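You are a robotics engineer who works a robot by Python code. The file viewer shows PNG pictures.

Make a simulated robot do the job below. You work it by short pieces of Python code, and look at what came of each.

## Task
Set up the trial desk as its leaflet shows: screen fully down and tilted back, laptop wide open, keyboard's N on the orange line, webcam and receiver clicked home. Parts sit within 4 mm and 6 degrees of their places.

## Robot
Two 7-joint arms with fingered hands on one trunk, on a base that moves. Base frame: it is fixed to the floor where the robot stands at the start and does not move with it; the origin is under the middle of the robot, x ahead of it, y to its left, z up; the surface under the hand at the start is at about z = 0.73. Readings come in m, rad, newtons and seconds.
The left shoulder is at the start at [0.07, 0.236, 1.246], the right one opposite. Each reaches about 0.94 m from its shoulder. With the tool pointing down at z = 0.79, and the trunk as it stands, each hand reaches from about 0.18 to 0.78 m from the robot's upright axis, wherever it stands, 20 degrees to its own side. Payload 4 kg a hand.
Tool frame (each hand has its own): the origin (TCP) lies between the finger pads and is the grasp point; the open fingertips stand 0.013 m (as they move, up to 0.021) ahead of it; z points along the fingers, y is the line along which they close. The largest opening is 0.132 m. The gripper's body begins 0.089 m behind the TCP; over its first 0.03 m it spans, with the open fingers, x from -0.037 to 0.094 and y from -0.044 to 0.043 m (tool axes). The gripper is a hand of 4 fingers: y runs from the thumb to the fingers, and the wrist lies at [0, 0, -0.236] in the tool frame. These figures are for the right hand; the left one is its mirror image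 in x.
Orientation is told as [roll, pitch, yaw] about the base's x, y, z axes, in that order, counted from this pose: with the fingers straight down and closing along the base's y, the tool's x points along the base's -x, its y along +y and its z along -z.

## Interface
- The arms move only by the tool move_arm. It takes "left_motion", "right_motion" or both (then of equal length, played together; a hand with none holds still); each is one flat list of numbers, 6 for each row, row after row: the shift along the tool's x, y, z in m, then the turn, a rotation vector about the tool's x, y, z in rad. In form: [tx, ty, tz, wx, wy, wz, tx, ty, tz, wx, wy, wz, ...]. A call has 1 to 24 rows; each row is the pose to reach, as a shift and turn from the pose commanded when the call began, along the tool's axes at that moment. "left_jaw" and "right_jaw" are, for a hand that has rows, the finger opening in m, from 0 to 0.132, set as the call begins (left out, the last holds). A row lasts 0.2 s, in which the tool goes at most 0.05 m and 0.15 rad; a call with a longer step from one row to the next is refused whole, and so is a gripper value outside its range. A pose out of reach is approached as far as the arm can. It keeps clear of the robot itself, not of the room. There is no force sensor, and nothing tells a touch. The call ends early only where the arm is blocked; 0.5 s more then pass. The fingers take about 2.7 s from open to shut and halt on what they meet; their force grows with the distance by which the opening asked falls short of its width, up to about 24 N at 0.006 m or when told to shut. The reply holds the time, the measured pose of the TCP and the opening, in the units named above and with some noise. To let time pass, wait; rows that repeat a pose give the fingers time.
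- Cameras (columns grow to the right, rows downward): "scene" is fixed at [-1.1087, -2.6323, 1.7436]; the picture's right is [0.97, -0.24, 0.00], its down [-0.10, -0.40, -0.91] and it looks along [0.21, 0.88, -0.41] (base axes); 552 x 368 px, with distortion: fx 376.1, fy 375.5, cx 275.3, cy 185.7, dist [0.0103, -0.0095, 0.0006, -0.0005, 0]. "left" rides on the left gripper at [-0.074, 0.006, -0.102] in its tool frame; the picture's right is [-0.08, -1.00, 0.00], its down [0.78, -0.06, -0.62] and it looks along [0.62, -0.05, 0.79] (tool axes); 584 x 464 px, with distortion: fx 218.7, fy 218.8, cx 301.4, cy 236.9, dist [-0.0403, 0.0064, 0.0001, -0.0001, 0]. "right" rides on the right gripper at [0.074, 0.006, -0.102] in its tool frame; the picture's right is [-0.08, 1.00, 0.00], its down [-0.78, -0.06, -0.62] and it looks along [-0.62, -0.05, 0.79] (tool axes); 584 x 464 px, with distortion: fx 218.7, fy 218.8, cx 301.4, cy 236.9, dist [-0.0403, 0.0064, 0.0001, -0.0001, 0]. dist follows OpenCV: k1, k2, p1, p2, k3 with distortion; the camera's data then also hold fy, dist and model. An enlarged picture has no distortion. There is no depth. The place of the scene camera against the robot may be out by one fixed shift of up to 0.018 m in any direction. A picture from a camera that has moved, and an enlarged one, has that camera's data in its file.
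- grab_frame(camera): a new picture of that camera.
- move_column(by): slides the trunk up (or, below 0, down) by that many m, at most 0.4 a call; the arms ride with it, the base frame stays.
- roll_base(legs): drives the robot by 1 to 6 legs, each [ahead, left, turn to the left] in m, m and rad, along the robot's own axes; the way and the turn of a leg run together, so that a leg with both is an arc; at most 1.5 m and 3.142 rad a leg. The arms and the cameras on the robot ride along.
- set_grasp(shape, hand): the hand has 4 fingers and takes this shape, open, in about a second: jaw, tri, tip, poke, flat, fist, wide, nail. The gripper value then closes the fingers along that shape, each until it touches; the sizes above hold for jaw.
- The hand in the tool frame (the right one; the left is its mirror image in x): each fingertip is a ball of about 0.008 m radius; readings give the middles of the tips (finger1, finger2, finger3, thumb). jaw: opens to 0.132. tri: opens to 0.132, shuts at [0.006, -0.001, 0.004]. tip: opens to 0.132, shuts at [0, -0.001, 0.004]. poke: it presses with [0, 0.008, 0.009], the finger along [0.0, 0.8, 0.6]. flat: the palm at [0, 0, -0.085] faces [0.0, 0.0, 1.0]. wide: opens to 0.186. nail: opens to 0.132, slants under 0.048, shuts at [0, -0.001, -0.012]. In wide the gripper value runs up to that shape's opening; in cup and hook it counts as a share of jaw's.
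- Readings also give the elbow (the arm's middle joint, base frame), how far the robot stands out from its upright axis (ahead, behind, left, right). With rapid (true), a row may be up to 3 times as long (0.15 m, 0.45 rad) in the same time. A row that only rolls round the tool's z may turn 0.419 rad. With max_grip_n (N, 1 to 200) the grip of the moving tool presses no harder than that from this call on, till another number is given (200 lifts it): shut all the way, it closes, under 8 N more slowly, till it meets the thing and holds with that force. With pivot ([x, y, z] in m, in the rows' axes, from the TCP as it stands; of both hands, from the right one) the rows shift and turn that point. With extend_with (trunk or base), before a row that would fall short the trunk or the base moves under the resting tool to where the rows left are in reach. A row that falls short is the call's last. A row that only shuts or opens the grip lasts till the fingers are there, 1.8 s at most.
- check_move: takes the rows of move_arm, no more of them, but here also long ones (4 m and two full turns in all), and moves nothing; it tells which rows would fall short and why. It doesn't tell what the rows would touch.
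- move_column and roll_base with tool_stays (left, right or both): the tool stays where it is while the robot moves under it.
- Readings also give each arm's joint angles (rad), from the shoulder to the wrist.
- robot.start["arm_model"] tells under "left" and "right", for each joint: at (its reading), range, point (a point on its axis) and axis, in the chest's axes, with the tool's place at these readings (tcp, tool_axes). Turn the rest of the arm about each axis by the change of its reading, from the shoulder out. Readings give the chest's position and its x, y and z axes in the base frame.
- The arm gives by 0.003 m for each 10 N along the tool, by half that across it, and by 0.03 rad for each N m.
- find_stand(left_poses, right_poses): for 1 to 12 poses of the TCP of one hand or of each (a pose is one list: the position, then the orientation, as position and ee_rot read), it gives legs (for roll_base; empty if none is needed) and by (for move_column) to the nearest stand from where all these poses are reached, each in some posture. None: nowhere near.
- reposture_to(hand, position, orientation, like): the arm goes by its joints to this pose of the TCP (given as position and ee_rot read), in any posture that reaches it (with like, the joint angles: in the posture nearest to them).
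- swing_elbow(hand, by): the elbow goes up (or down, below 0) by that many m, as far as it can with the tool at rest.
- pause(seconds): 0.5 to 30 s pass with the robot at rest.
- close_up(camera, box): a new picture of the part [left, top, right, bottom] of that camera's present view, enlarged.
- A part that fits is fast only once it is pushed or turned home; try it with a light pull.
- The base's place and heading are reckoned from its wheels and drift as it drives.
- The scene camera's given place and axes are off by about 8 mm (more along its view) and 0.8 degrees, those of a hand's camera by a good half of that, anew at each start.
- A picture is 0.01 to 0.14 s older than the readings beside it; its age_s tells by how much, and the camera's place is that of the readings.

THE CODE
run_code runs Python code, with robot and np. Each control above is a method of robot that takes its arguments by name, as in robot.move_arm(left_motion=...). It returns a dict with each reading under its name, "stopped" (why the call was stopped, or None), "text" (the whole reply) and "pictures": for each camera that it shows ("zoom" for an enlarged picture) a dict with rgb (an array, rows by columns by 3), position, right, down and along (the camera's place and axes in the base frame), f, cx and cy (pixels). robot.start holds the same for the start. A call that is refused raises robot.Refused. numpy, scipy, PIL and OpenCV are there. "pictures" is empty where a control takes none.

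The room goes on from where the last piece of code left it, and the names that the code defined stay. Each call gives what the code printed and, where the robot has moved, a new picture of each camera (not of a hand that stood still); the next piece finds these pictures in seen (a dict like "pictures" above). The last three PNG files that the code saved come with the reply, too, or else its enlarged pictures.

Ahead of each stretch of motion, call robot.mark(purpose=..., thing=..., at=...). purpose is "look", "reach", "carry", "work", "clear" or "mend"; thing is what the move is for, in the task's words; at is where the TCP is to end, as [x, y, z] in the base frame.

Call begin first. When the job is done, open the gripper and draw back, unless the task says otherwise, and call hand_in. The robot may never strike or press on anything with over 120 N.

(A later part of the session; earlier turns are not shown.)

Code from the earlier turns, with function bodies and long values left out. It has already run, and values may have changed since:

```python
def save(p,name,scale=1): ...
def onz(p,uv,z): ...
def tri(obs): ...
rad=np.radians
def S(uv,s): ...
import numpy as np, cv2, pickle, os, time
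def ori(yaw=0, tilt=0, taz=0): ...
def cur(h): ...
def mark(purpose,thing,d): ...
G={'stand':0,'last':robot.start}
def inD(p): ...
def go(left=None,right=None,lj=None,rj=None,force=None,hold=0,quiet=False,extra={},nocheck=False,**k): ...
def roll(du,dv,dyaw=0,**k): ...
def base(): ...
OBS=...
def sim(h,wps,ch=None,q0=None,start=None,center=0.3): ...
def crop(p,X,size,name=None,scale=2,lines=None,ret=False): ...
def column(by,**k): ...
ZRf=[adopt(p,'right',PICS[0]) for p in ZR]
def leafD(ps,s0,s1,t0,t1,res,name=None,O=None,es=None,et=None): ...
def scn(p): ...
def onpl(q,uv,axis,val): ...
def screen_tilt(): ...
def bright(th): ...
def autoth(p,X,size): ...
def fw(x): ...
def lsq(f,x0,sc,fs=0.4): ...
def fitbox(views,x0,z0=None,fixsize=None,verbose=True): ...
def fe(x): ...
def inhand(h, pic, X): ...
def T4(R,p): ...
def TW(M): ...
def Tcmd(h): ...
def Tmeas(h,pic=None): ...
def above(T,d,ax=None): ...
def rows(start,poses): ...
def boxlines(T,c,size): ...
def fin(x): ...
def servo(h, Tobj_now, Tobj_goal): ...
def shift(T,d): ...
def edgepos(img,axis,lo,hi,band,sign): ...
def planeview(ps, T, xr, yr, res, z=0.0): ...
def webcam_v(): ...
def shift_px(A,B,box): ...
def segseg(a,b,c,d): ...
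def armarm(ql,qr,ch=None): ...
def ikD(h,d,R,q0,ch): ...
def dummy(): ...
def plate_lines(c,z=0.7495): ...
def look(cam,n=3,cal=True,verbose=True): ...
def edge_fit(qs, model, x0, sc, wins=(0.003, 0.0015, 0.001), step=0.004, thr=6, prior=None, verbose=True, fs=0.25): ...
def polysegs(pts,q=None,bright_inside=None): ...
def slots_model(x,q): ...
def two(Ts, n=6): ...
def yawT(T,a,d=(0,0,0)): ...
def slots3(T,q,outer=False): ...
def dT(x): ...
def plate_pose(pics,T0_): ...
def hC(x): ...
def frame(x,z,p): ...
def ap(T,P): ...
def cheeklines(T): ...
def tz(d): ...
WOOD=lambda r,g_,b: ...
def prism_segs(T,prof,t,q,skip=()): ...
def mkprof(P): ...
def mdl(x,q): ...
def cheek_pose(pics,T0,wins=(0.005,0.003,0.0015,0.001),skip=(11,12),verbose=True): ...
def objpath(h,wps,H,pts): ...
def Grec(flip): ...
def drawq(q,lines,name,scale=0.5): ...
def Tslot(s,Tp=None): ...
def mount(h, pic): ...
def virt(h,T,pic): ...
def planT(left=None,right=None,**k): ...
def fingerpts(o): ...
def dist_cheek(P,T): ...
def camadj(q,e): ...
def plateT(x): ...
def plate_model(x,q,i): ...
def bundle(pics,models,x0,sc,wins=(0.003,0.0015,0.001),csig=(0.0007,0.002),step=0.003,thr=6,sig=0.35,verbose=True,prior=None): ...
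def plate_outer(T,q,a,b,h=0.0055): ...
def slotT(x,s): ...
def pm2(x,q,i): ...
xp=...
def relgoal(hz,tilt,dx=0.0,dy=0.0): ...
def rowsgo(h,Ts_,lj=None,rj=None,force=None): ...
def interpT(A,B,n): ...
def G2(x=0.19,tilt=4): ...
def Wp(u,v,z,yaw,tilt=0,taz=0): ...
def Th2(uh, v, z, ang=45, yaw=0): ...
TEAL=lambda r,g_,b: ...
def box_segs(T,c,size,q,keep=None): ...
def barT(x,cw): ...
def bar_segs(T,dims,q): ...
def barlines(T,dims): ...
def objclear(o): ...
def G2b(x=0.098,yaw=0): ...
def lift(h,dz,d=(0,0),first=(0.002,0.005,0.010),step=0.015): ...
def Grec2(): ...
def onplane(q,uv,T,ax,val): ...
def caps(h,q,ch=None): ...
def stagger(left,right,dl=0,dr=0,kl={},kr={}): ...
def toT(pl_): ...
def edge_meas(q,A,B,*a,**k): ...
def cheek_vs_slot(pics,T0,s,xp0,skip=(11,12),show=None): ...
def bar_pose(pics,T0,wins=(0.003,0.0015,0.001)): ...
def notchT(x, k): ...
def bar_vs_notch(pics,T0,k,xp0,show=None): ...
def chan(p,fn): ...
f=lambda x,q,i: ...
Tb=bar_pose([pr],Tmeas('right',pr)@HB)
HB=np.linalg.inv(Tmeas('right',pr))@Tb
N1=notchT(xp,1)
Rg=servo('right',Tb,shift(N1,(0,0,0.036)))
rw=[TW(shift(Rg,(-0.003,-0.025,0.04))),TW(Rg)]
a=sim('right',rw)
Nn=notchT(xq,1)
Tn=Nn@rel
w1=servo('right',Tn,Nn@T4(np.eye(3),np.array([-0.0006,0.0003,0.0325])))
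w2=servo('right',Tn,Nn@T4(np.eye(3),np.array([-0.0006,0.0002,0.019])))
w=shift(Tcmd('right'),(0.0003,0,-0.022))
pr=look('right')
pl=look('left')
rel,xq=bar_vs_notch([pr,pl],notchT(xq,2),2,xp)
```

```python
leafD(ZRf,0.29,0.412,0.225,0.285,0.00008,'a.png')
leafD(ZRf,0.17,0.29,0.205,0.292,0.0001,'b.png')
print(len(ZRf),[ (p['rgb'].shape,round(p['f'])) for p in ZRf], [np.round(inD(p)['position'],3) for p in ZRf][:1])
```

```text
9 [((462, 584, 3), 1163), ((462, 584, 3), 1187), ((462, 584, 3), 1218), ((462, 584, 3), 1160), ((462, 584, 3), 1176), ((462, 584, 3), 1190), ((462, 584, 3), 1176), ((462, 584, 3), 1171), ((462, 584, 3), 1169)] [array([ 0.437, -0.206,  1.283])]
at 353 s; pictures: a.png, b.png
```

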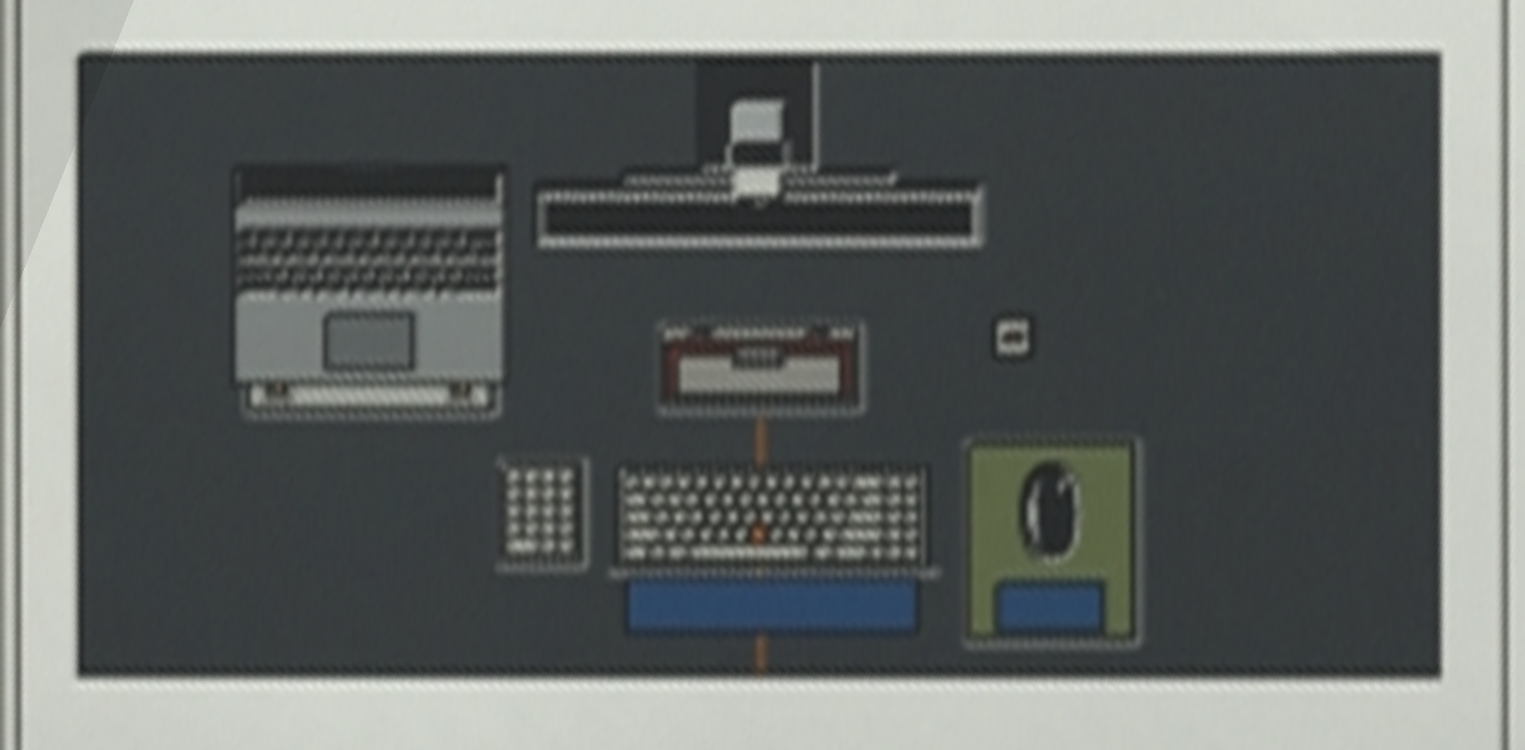

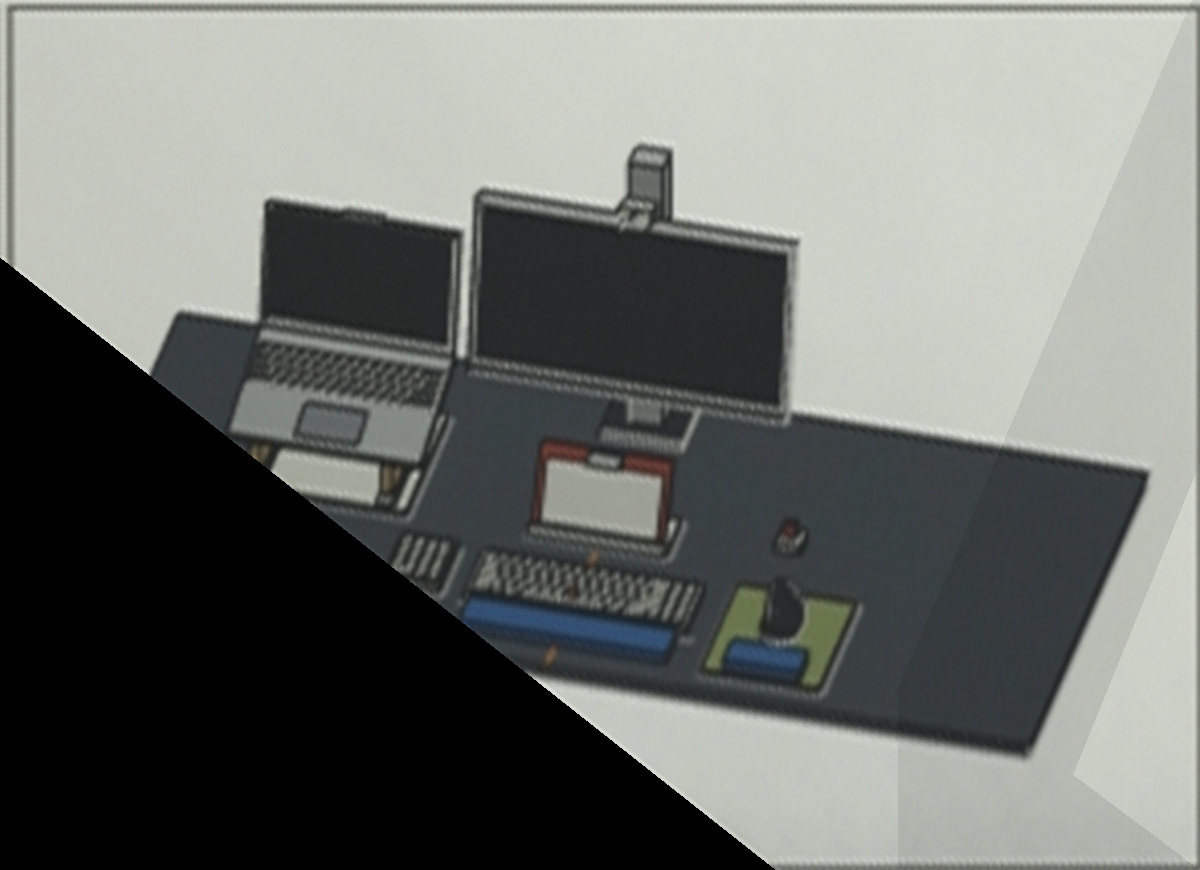

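```python
mark('clear','teal bar 2',(0.46,0.46,0.9))
rowsgo('right',[shift(Tcmd('right'),(0,0,0.004))]*4,rj=0.04,force=200)
b,hd=base()
rw=[TW(shift(Tcmd('right'),(0,0,0.07))),Wp(b[0]+0.422,b[1]+0.06,0.905,90,6,0)]
lw=[Wp(b[0]+0.40,b[1]+0.37,0.93,80,10,270)]
a=sim('right',rw); b_=sim('left',lw); print(armarm(b_,a))
go(left=lw,right=rw,lj=0.11)
mark('reach','leaflet',(0.422,-0.17,0.993))
column(0.17)
b,hd=base(); roll(0.0-b[0],-0.23-b[1],-hd)
pr=look('right'); pl=look('left')
print(base(),cur('right')[0],cur('left')[0])
save(pr,'a.png',0.7); save(pl,'b.png',0.7)
```

```text
right t=354.5 desk=[0.5483 0.3961 0.7901] err_mm=[ 1.9 -1.  -0.9] err_mrad=[-0. -2. -3.] grip=0.0388 j=[ 1.61  0.13 -1.99  1.52 -1.14  0.06 -0.19] elbow=[0.46 0.14 1.22]
  worst 0.0000 minmargin 0.29 [ 1.93 -0.01 -1.94  1.87 -1.14  0.14  0.3 ] elbow [0.44 0.2  1.33] j5 [0.42 0.45 1.22]
  clearance {'screen': (0.107, 'cam')}
  worst 0.0000 minmargin 0.01 [ 1.89  1.38 -1.85  2.11 -1.45  0.2  -1.02] elbow [0.2  0.97 1.24] j5 [0.43 0.81 1.24]
  clearance {}
(0.211, 'box', 'box')
left t=356.7 desk=[0.4414 0.7659 0.9319] err_mm=[-0.7 -0.7  1.9] err_mrad=[-0.  1.  0.] grip=0.1101 j=[ 2.21  1.36 -2.2   2.13 -1.38  0.23 -1.  ] elbow=[0.2  0.97 1.26]
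right t=356.7 desk=[0.4637 0.455  0.9035] err_mm=[-0.2 -1.5 -1.5] err_mrad=[-0.  1. -3.] grip=0.0405 j=[ 1.88  0.01 -1.89  1.88 -1.21  0.1   0.29] elbow=[0.44 0.19 1.32]
left t=359.4 desk=[0.4431 0.7668 1.0998] err_mm=[ 0.8  0.6 -0.2] err_mrad=[-0.  2. -0.] grip=0.1101 j=[ 2.23  1.36 -2.23  2.13 -1.38  0.23 -1.  ] elbow=[0.19 0.96 1.43]
right t=359.4 desk=[0.4652 0.455  1.0725] err_mm=[ 1.3 -1.2 -2.5] err_mrad=[-0.  1. -3.] grip=0.0405 j=[ 1.9   0.01 -1.9   1.88 -1.19  0.11  0.29] elbow=[0.45 0.18 1.49]
chest z 1.3863
left t=363.5 desk=[0.3985 0.1359 1.1013] err_mm=[0. 0. 0.] err_mrad=[0. 0. 0.] grip=0.1101 j=[ 2.23  1.36 -2.22  2.13 -1.38  0.23 -1.  ] elbow=[0.15 0.34 1.43]
right t=363.5 desk=[ 0.4222 -0.1756  1.0736] err_mm=[0. 0. 0.] err_mrad=[0. 0. 0.] grip=0.0405 j=[ 1.9   0.01 -1.9   1.88 -1.19  0.11  0.29] elbow=[ 0.4  -0.44  1.49]
base [-0.0029 -0.233   0.    ] 0.45110173037230206
pic 104 right n 28 ['holdu1', 'holdv0', 'holdv1', 'numu0', 'numv1', 'padu0', 'padv1', 'standv0'] e [ 1.2 -0.6 -0.1  0.   0.   0.2] stand [228.1   2.    2.5] z 0.7311
pic 105 left n 34 ['holdu0', 'holdu1', 'holdv0', 'holdv1', 'kb', 'numu0', 'numv0', 'orange', 'padu0', 'padv1'] e [ 1.3  1.1  0.6 -0.2  0.4 -0.3] stand [227.1   2.5   2.5] z 0.7311
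(array([-0.0022, -0.2294]), np.float64(0.0544058754031395)) [ 0.4233 -0.175   1.0736] [0.4018 0.1367 1.1013]
at 364 s; pictures: scene, right, left, z.png, a.png, b.png
```

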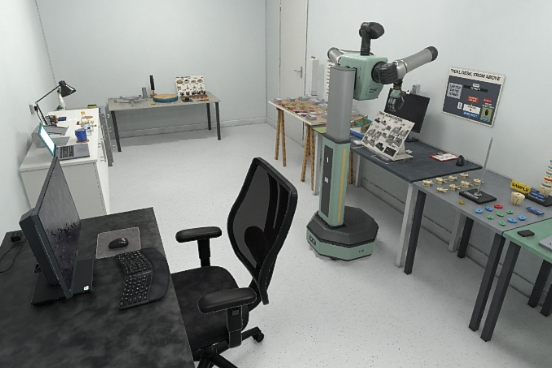

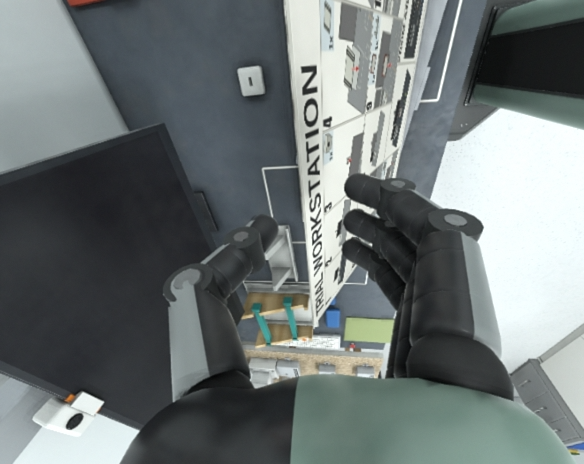

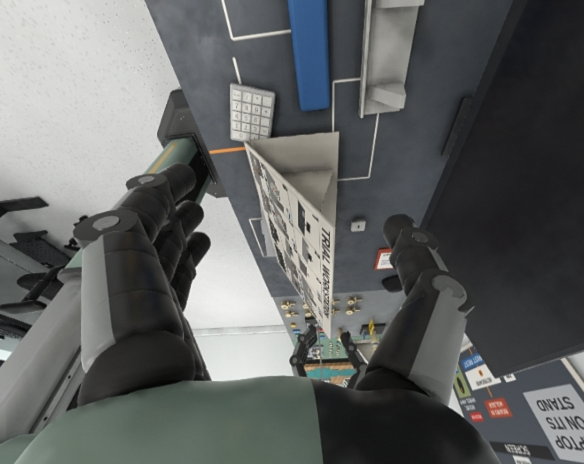

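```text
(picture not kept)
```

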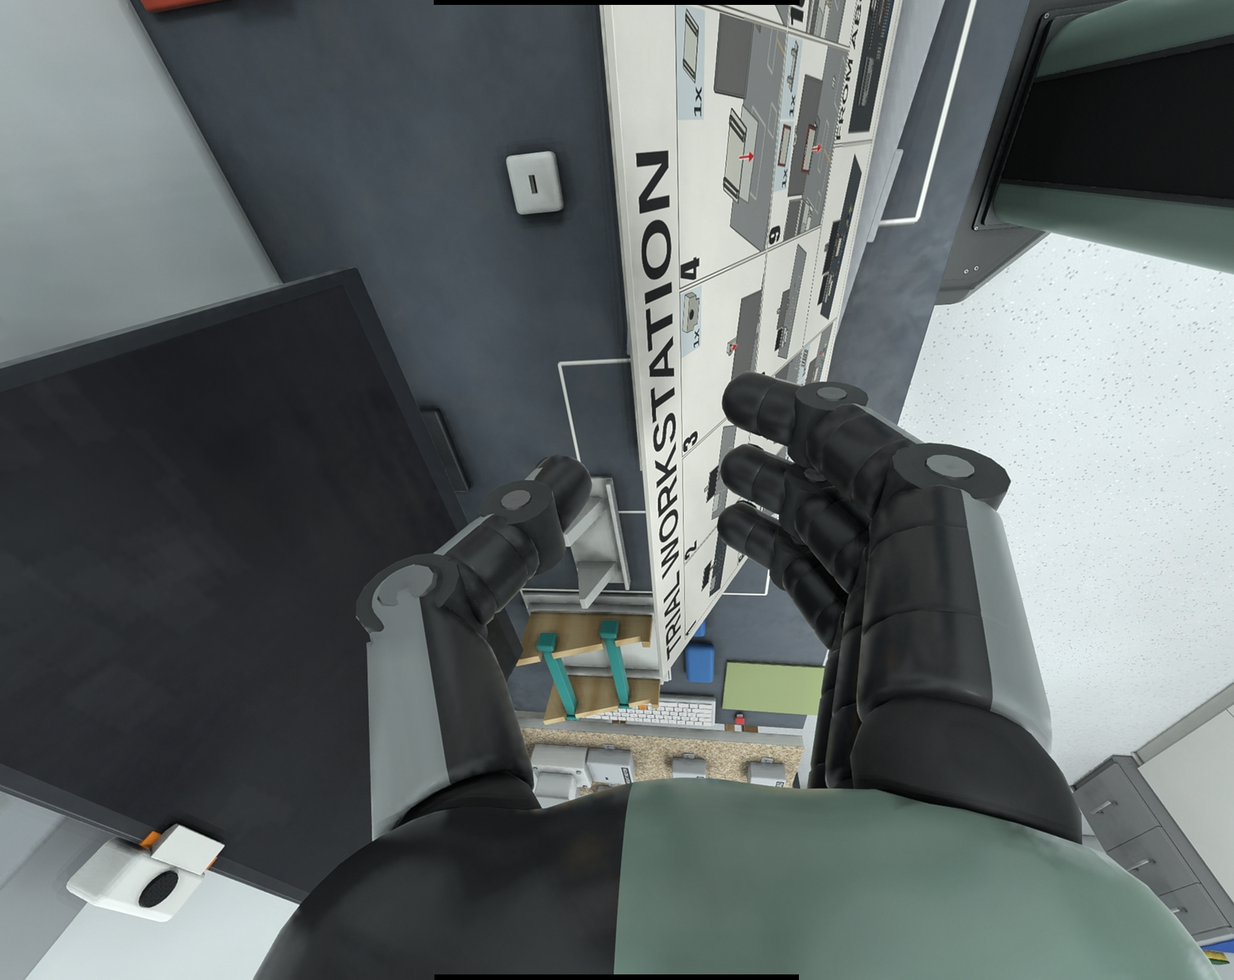

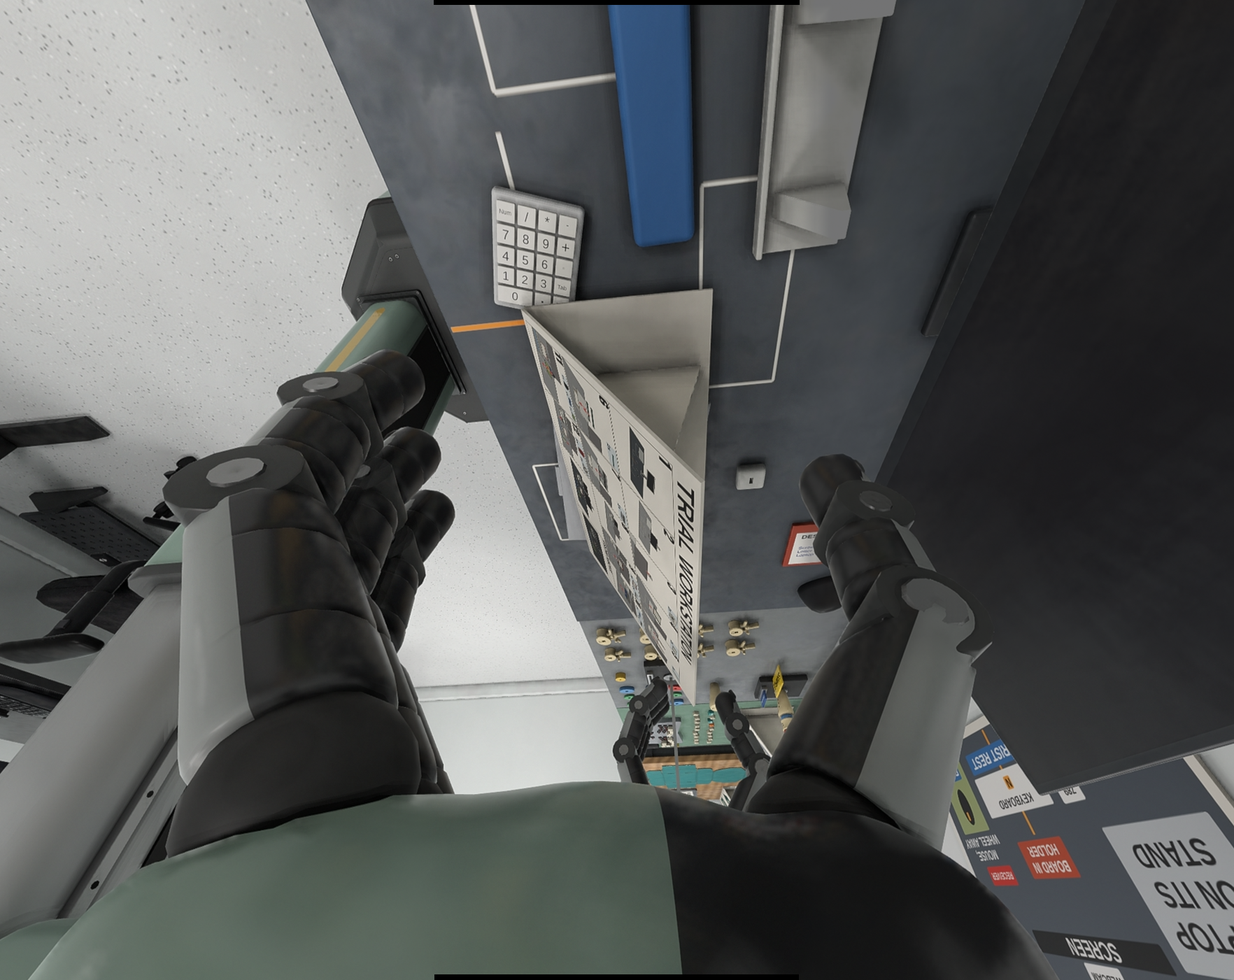

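```python
qr_,ql_=inD(pr),inD(pl)
print(tri([(qr_,S((667,680),0.7)),(ql_,S((701,477),0.7))]))
print(onz(ql_,S((695,701),0.7),1.01),onz(qr_,S((605,10),0.7),1.01),onz(qr_,S((630,340),0.7),1.01))
print('foot',onz(ql_,S((523,309),0.7),0.752),onz(ql_,S((713,290),0.7),0.752))
for uv in [(610,635),(738,628),(738,648),(580,622),(800,610)]: print(uv,onz(ql_,S(uv,0.7),0.74))
Tp0=T4(ori(90,6,0),np.array([0.422,-0.17,0.993]))
rw=[TW(Tp0),Wp(0.425,-0.17,1.07,90,0),Wp(0.41,-0.45,1.07,85),Wp(0.41,-0.495,1.06,0),Wp(0.41,-0.495,1.005,0),Wp(0.41,-0.606,0.974,0,6,270)]
sim('right',rw)
```

```text
(array([0.4348, 0.0449, 1.0135]), [0.0013133297504941297, 0.0013133297504941497])
[ 0.4331 -0.3714  1.01  ] [ 0.4343 -0.2839  1.01  ] [ 0.4364 -0.1973  1.01  ]
foot [0.2878 0.0407 0.752 ] [0.4788 0.039  0.752 ]
(610, 635) [ 0.2626 -0.7396  0.74  ]
(738, 628) [ 0.5624 -0.7453  0.74  ]
(738, 648) [ 0.5707 -0.8593  0.74  ]
(580, 622) [ 0.2057 -0.6644  0.74  ]
(800, 610) [ 0.6921 -0.6754  0.74  ]
  worst 0.0000 minmargin 0.14 [ 1.59  1.15 -1.94  2.03 -1.33 -0.21  0.87] elbow [ 0.23 -0.77  1.38] j5 [ 0.42 -0.58  1.29]
  clearance {'leaflet': (0.065, 'hand')}
at 364 s; pictures: none, as the robot has not moved
```

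```python
Tp0=T4(ori(90,10,180),np.array([0.4245,-0.165,0.995]))
def arc(e,a,r,R_,az):   # e: front edge point; a: lean deg; az: azimuth toward which the top leans
    d=np.array([np.cos(rad(az)),np.sin(rad(az)),0]); return T4(R_,np.array(e)+r*(np.sin(rad(a))*d+np.array([0,0,np.cos(rad(a))])))
e0=(0.288,-0.165,0.752); print(arc(e0,29.3,0.2785,np.eye(3),0)[:3,3])
up=[TW(arc(e0,a,0.2785,ori(90,10-(29.3-a)*0.17,180),0)) for a in (22,14,7)]
carry=[Wp(0.34,-0.19,1.065,90,6,180),Wp(0.40,-0.44,1.07,82,6,172),Wp(0.41,-0.495,1.06,0,6,90),Wp(0.41,-0.495,1.02,0,6,90)]
sim('right',[TW(Tp0@tz(-0.05)),TW(Tp0)]+up+carry)
Tg=servo('right',Tmeas('right',pr),Tp0)
go(right=[TW(Tg@tz(-0.05)),TW(Tg)],v=0.03)
rowsgo('right',[Tcmd('right')]*5,rj=0.0,force=22)
```

```text
[ 0.4243 -0.165   0.9949]
  worst 0.0000 minmargin 0.17 [ 1.67  1.07 -1.89  2.16 -1.26 -0.04  1.07] elbow [ 0.26 -0.76  1.4 ] j5 [ 0.41 -0.53  1.33]
  clearance {'leaflet': (0.064, 'hand')}
right t=365.1 desk=[ 0.4246 -0.1645  0.9946] err_mm=[ 0.3  0.1 -0.2] err_mrad=[-0. -1. -2.] grip=0.0405 j=[ 1.7  -0.05 -2.    1.56 -1.13  0.31  0.04] elbow=[ 0.41 -0.42  1.42]
right t=368.1 desk=[ 0.4242 -0.1647  0.9942] err_mm=[ 0.  -0.1 -0.6] err_mrad=[-1.  4. -0.] grip=0.0019 j=[ 1.7  -0.05 -2.    1.55 -1.13  0.31  0.03] elbow=[ 0.41 -0.42  1.42]
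at 368 s; pictures: scene, right
```

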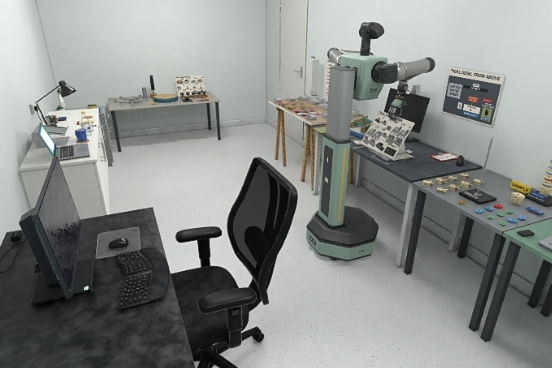

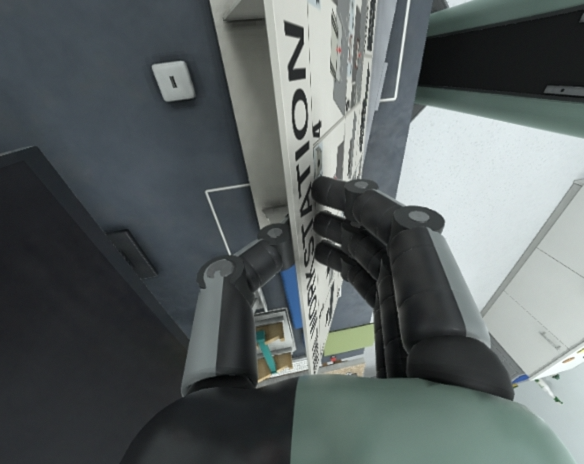

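```python
mark('carry','leaflet',(0.41,-0.606,0.974))
go(right=up+[Wp(0.318,-0.167,1.062,90,6,180)],v=0.022)
pl=look('left'); save(pl,'a.png',0.7)
```

```text
right t=370.3 desk=[ 0.3175 -0.1667  1.0619] err_mm=[-0.5  0.2 -0.1] err_mrad=[-3. -0. -1.] grip=0.0021 j=[ 1.8  -0.01 -1.81  2.   -1.21  0.2   0.44] elbow=[ 0.41 -0.43  1.46]
pic 106 left n 38 ['holdu0', 'holdu1', 'holdv0', 'holdv1', 'kb', 'numu0', 'numv0', 'orange'] e [ 1.1  1.2  0.2 -0.   0.5 -0.3] stand [226.9   2.6   2.3] z 0.7311
at 370 s; pictures: scene, right, z.png, a.png
```

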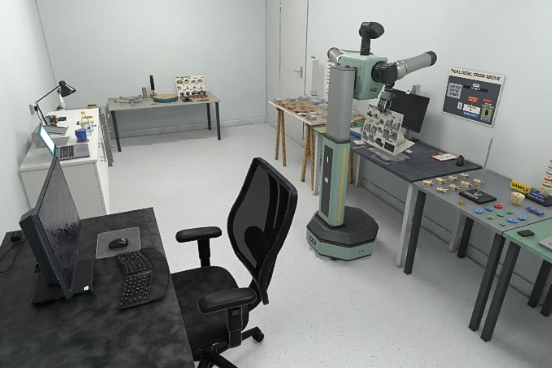

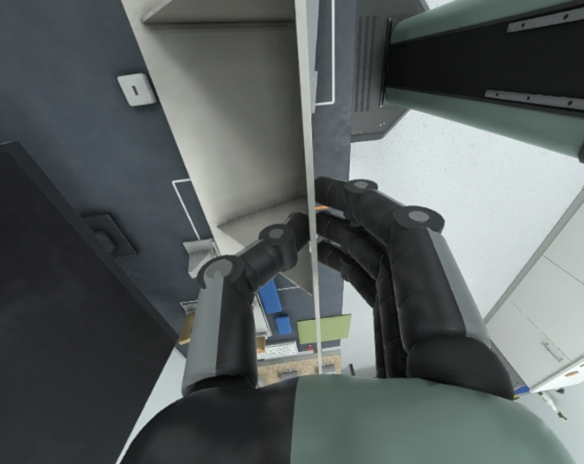

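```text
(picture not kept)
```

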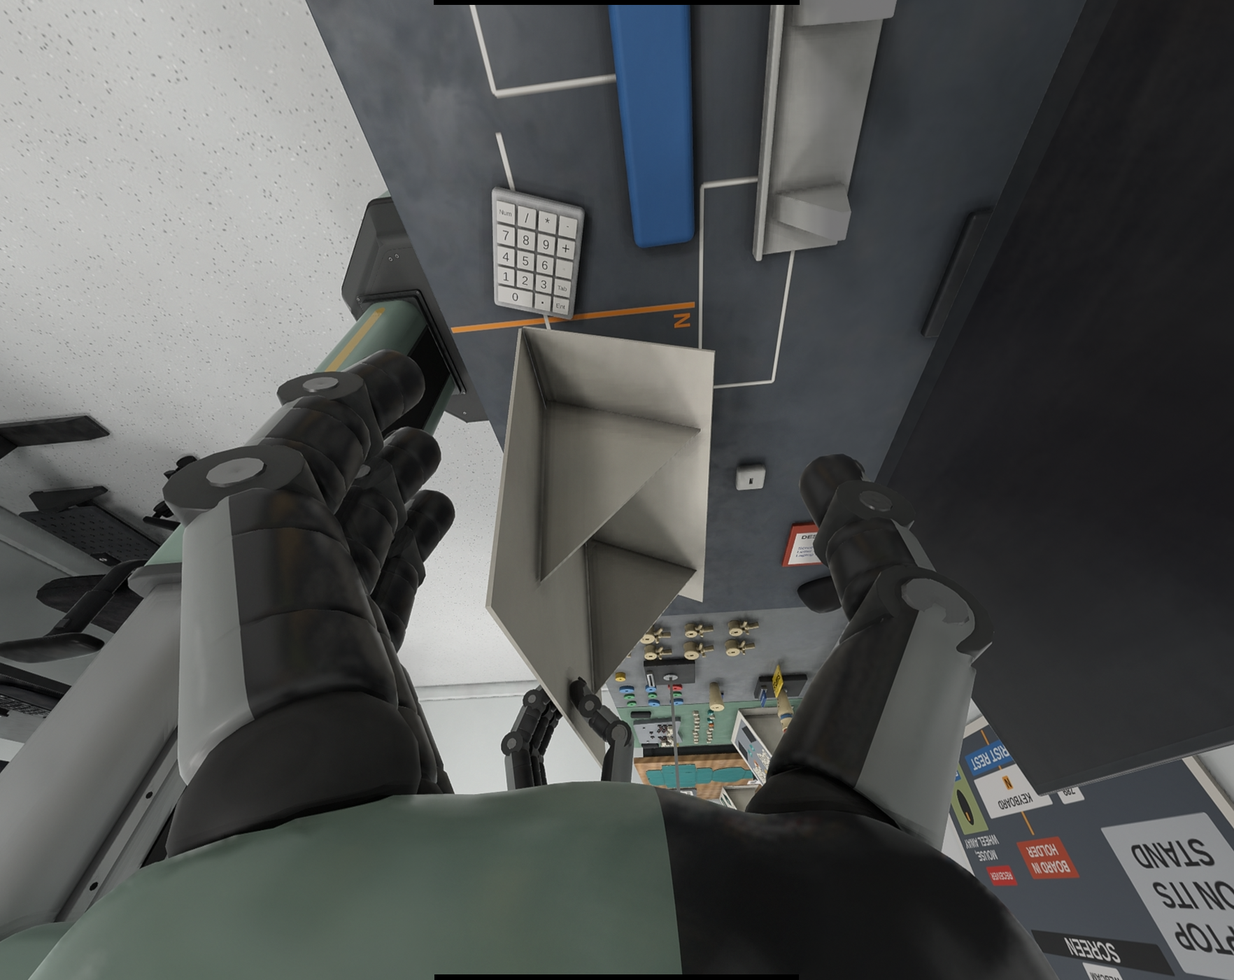

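```python
print(onz(inD(pl),S((671,678),0.7),0.75))
carry=[Wp(0.385,-0.40,1.065,84,6,174),Wp(0.405,-0.48,1.06,45,6,135),Wp(0.41,-0.495,1.045,0,6,90),Wp(0.41,-0.495,1.022,0,6,90)]
go(right=carry,v=0.035,w=0.11,hold=1)
pl=look('left'); pr=look('right'); save(pl,'a.png',0.7); save(pr,'b.png',0.7)
```

```text
[ 0.3951 -1.0134  0.75  ]
right t=375.4 desk=[ 0.4083 -0.4944  1.0214] err_mm=[-1.8  0.2 -0.6] err_mrad=[-4. -1.  4.] grip=0.0014 j=[ 1.8   1.05 -2.05  2.19 -1.19 -0.02  1.09] elbow=[ 0.26 -0.76  1.42]
pic 107 left n 56 ['holdu0', 'holdu1', 'holdv0', 'holdv1', 'kb', 'numu0', 'numv0', 'orange', 'padu0', 'padv1'] e [ 0.9  1.   0.4  0.1  0.4 -0.5] stand [226.7   2.6   2.2] z 0.7311
pic 108 right n 28 ['holdu0', 'holdu1', 'holdv0', 'kb', 'orange', 'padv0'] e [ 0.4  0.2  0.3  0.7 -0.   0. ] stand [226.    2.2   2.3] z 0.7311
at 375 s; pictures: scene, right, z.png, a.png, b.png
```

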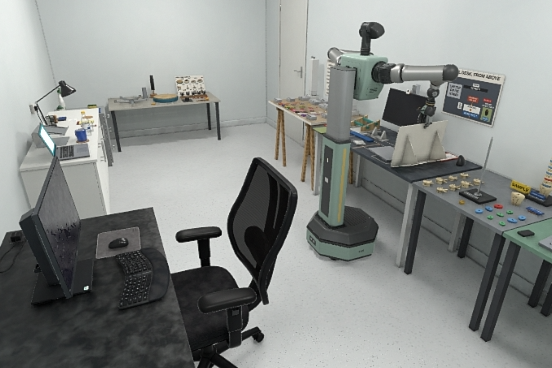

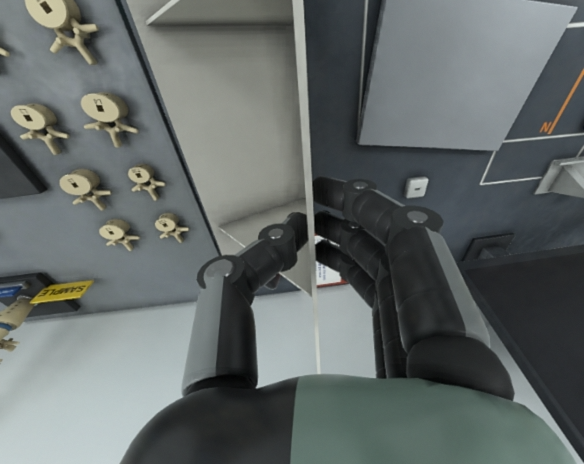

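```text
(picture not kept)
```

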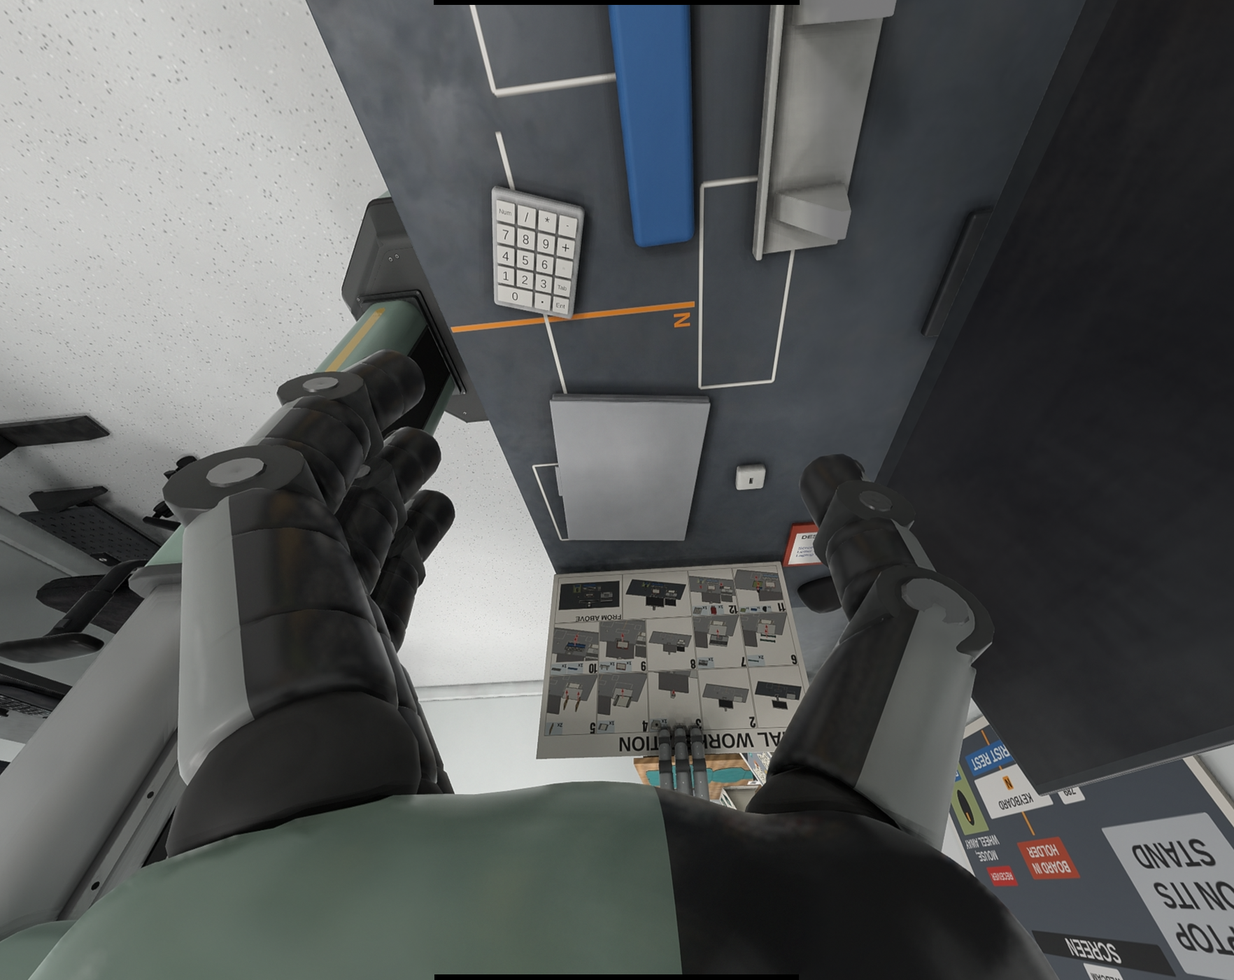

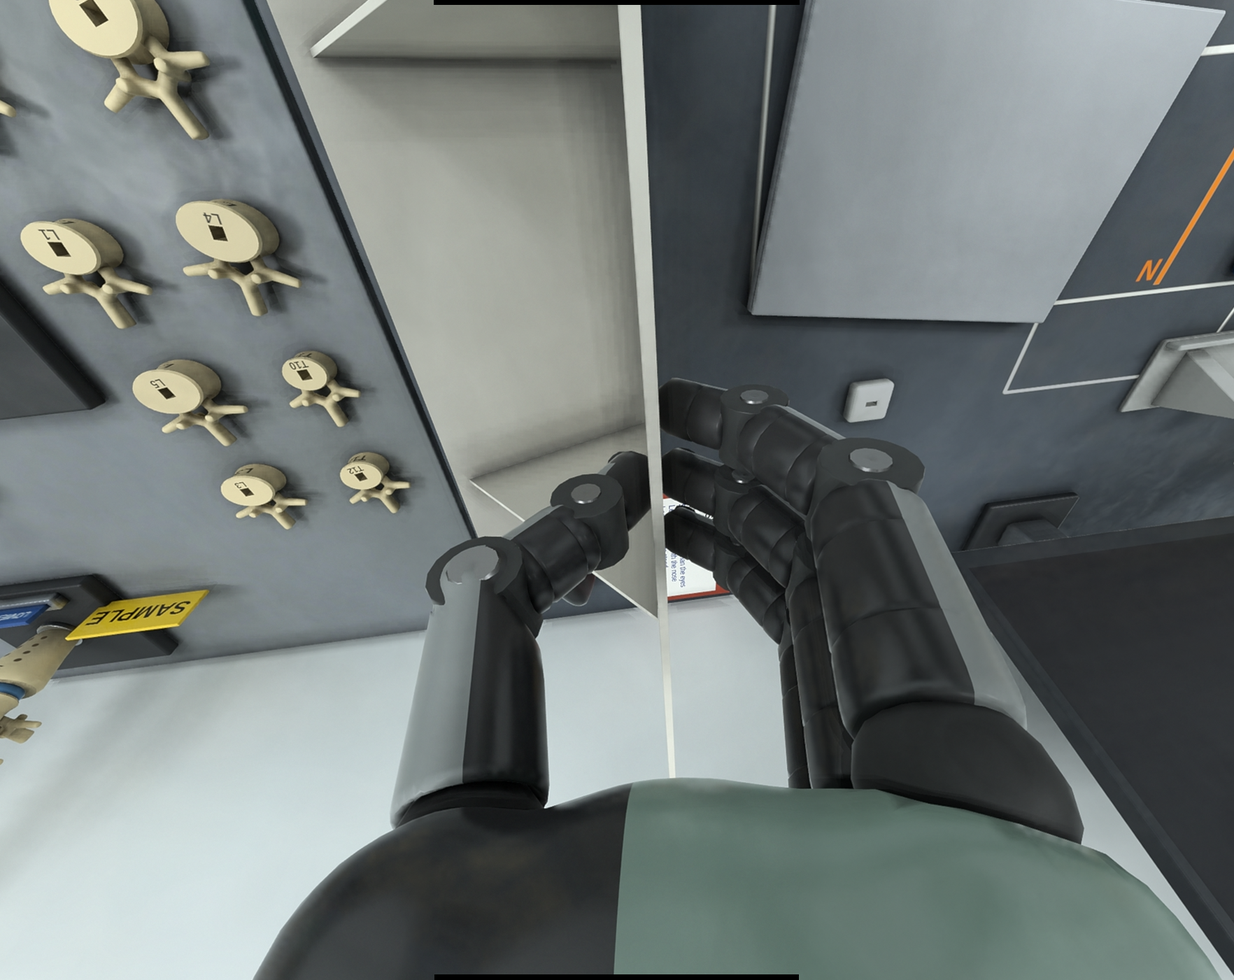

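```python
ql_=inD(pl); e1,e2=onz(ql_,S((556,574),0.7),0.745),onz(ql_,S((782,562),0.7),0.745); print(e1,e2)
ev=(e1[1]+e2[1])/2; dv=-0.472-ev; print(ev,dv)
assert abs(dv)<0.025
a0=np.degrees(np.arcsin((ev+0.4944)/0.2785)); print(a0)
e0=(0.412,-0.472,0.7305)
dn=[TW(arc(e0,a,0.278,ori(0,6+(a-a0)*0.2,90),270)) for a in (a0,11,17,23,27.5,29.3)]
go(right=[TW(shift(Tcmd('right'),(0.002,dv,-0.006)))]+dn,v=0.018,blend=0.01)
pl=look('left'); ql_=inD(pl)
crop(pl,(0.41,-0.53,0.85),0.55,'a.png',scale=2.5)
```

```text
[ 0.202  -0.4562  0.745 ] [ 0.6224 -0.4699  0.745 ]
-0.46308908984037295 -0.008910910159627028
6.455238547215269
right t=377.8 desk=[ 0.4123 -0.6082  0.9751] err_mm=[ 0.3 -0.1  2.2] err_mrad=[2. 2. 3.] grip=0.0015 j=[ 1.77  1.32 -2.14  1.97 -1.09  0.06  0.61] elbow=[ 0.18 -0.8   1.39]
pic 109 left n 56 ['holdu0', 'holdu1', 'holdv0', 'holdv1', 'kb', 'numu0', 'numv0', 'orange', 'padu0', 'padv1'] e [ 0.9 -0.6  0.3  0.6  0.1  0.4] stand [226.1   2.    2.2] z 0.7311
at 378 s; pictures: scene, right, z.png, a.png
```

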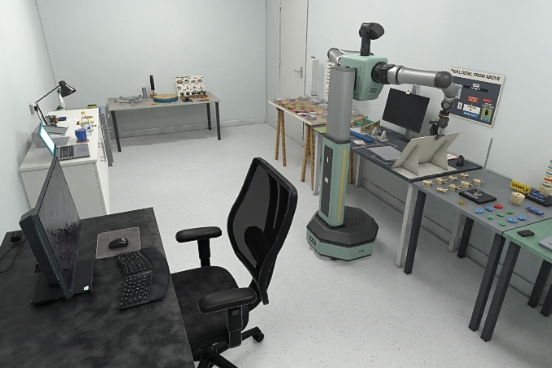

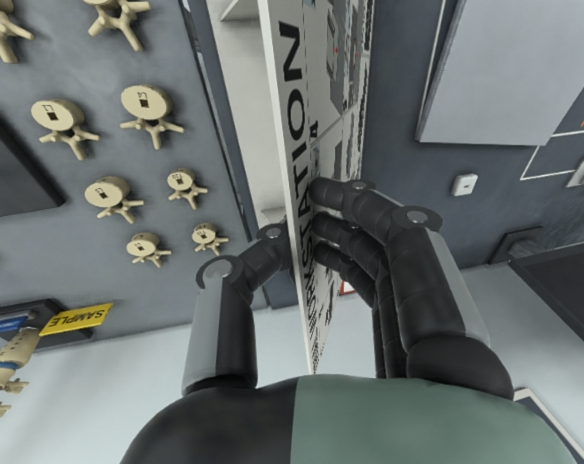

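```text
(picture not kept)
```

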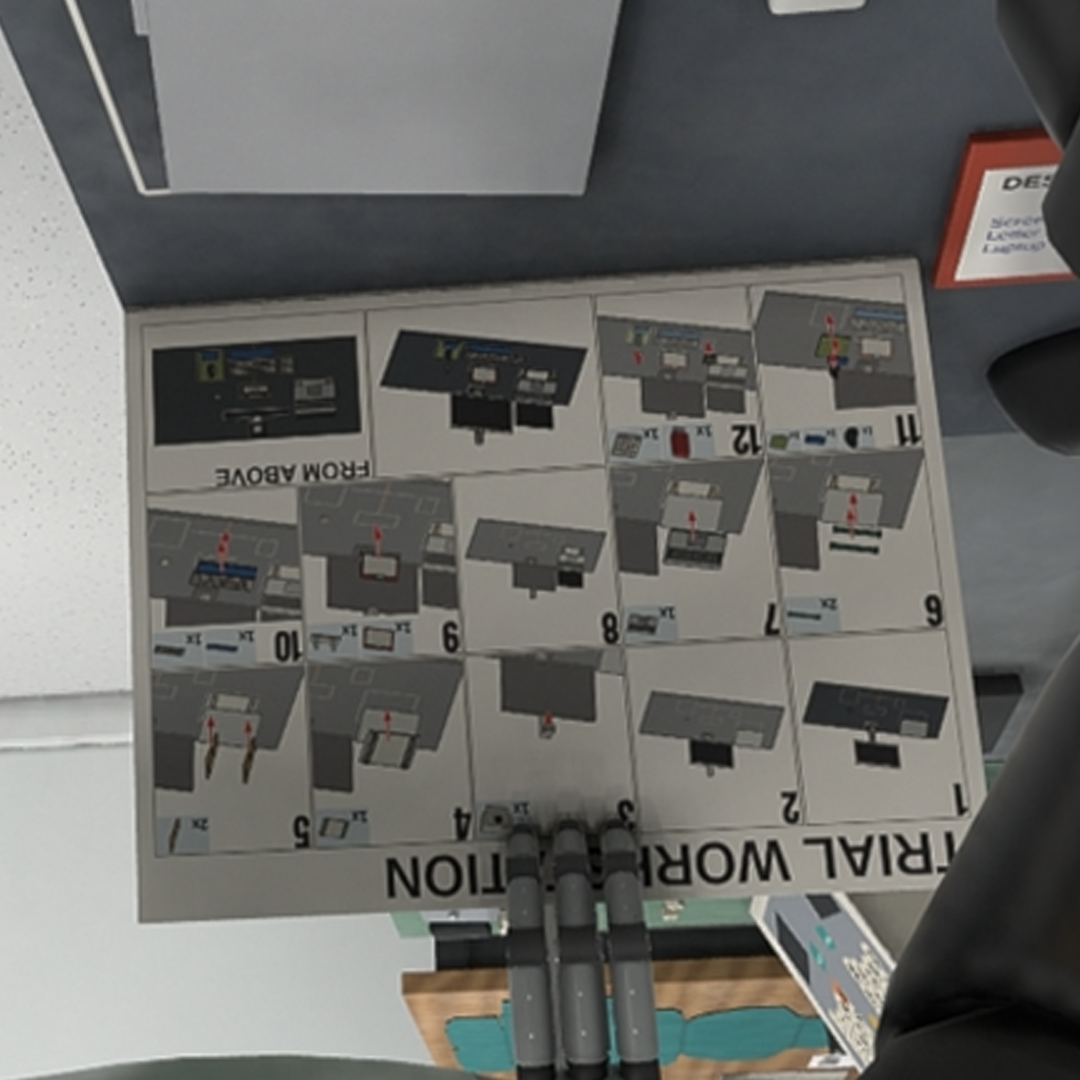

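```python
OBS['leaflet']=np.array([(u,-0.475-0.5*s,0.7305+0.866*s) for u in np.linspace(0.2,0.622,22) for s in np.linspace(0,0.3,16)]+[(u,v,0.735) for u in np.linspace(0.2,0.622,22) for v in np.linspace(-0.67,-0.475,8)])
mark('clear','leaflet',(0.335,-0.435,0.845))
rowsgo('right',[Tcmd('right')]*4,rj=0.05,force=200)
rw=[TW(Tcmd('right')@tz(-0.06)),Wp(0.39,-0.49,1.01,0,5,270),Wp(0.345,-0.44,0.90,0,20,270),Wp(0.335,-0.435,0.845,0,25,270)]
lw=[Wp(0.39,0.0,0.97,35,12,270),Wp(0.375,-0.10,0.86,-8,15,262)]
a=sim('right',rw); b_=sim('left',lw); print(armarm(b_,a))
mark('look','leaflet',(0.335,-0.435,0.845))
go(left=lw,right=rw)
pr=look('right'); pl=look('left')
save(pr,'a.png',0.7); save(pl,'b.png',0.7)
```

```text
right t=380.6 desk=[ 0.4123 -0.6081  0.9734] err_mm=[ 0.2 -0.1  0.5] err_mrad=[-3. -2.  3.] grip=0.0494 j=[ 1.77  1.31 -2.14  1.97 -1.09  0.05  0.62] elbow=[ 0.18 -0.8   1.39]
  worst 0.0000 minmargin 0.11 [ 1.39  0.2  -2.29  1.88 -1.34 -0.33  1.77] elbow [ 0.4  -0.51  1.3 ] j5 [ 0.36 -0.3   1.12]
  clearance {'leaflet': (0.061, 'hand')}
  worst 0.0000 minmargin 0.04 [ 1.1   0.8  -1.73  1.95 -0.98 -0.32 -2.29] elbow [0.3  0.23 1.26] j5 [ 0.41 -0.01  1.16]
  clearance {}
(0.171, 'hand', 'fore')
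left t=384.0 desk=[ 0.375  -0.1009  0.8606] err_mm=[ 0.2 -0.8  0.6] err_mrad=[2. 4. 1.] grip=0.1101 j=[ 1.43  0.7  -2.18  1.98 -0.71 -0.23 -2.15] elbow=[0.35 0.21 1.33]
right t=384.0 desk=[ 0.3359 -0.4348  0.8445] err_mm=[ 0.8  0.4 -0.5] err_mrad=[ 1. -4.  1.] grip=0.0494 j=[ 1.43  0.16 -2.35  1.9  -1.28 -0.3   1.8 ] elbow=[ 0.41 -0.5   1.31]
pic 110 right n 6 ['padv0'] e [-0.4  0.1 -0.6  0.  -0.5 -0. ] stand [226.2   2.    2.3] z 0.7311
pic 111 left n 21 ['holdu0', 'kb', 'orange', 'padu0'] e [ 0.3  0.5 -0.1  0.1  0.3  0.1] stand [226.2   2.    2.3] z 0.7311
at 384 s; pictures: scene, right, left, z.png, a.png, b.png
```

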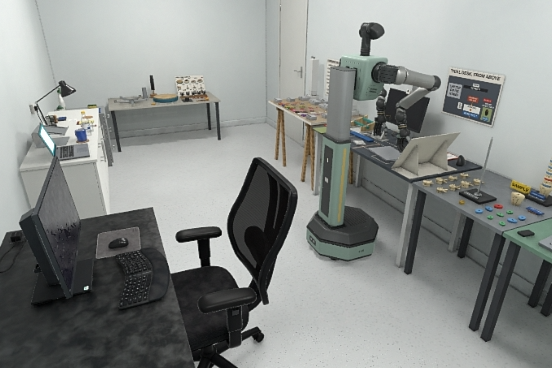

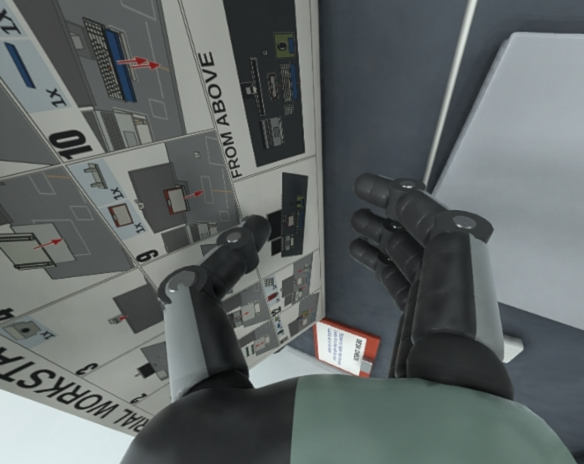

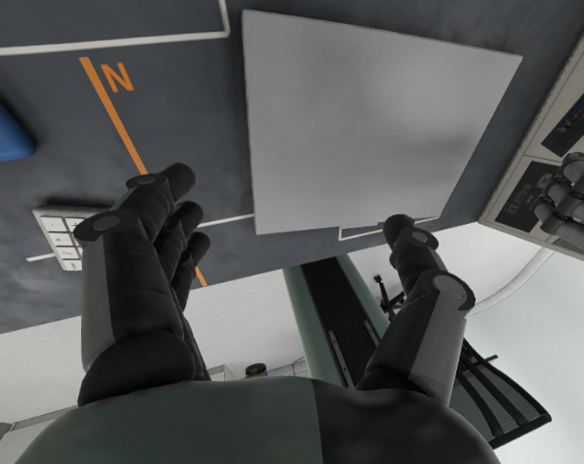

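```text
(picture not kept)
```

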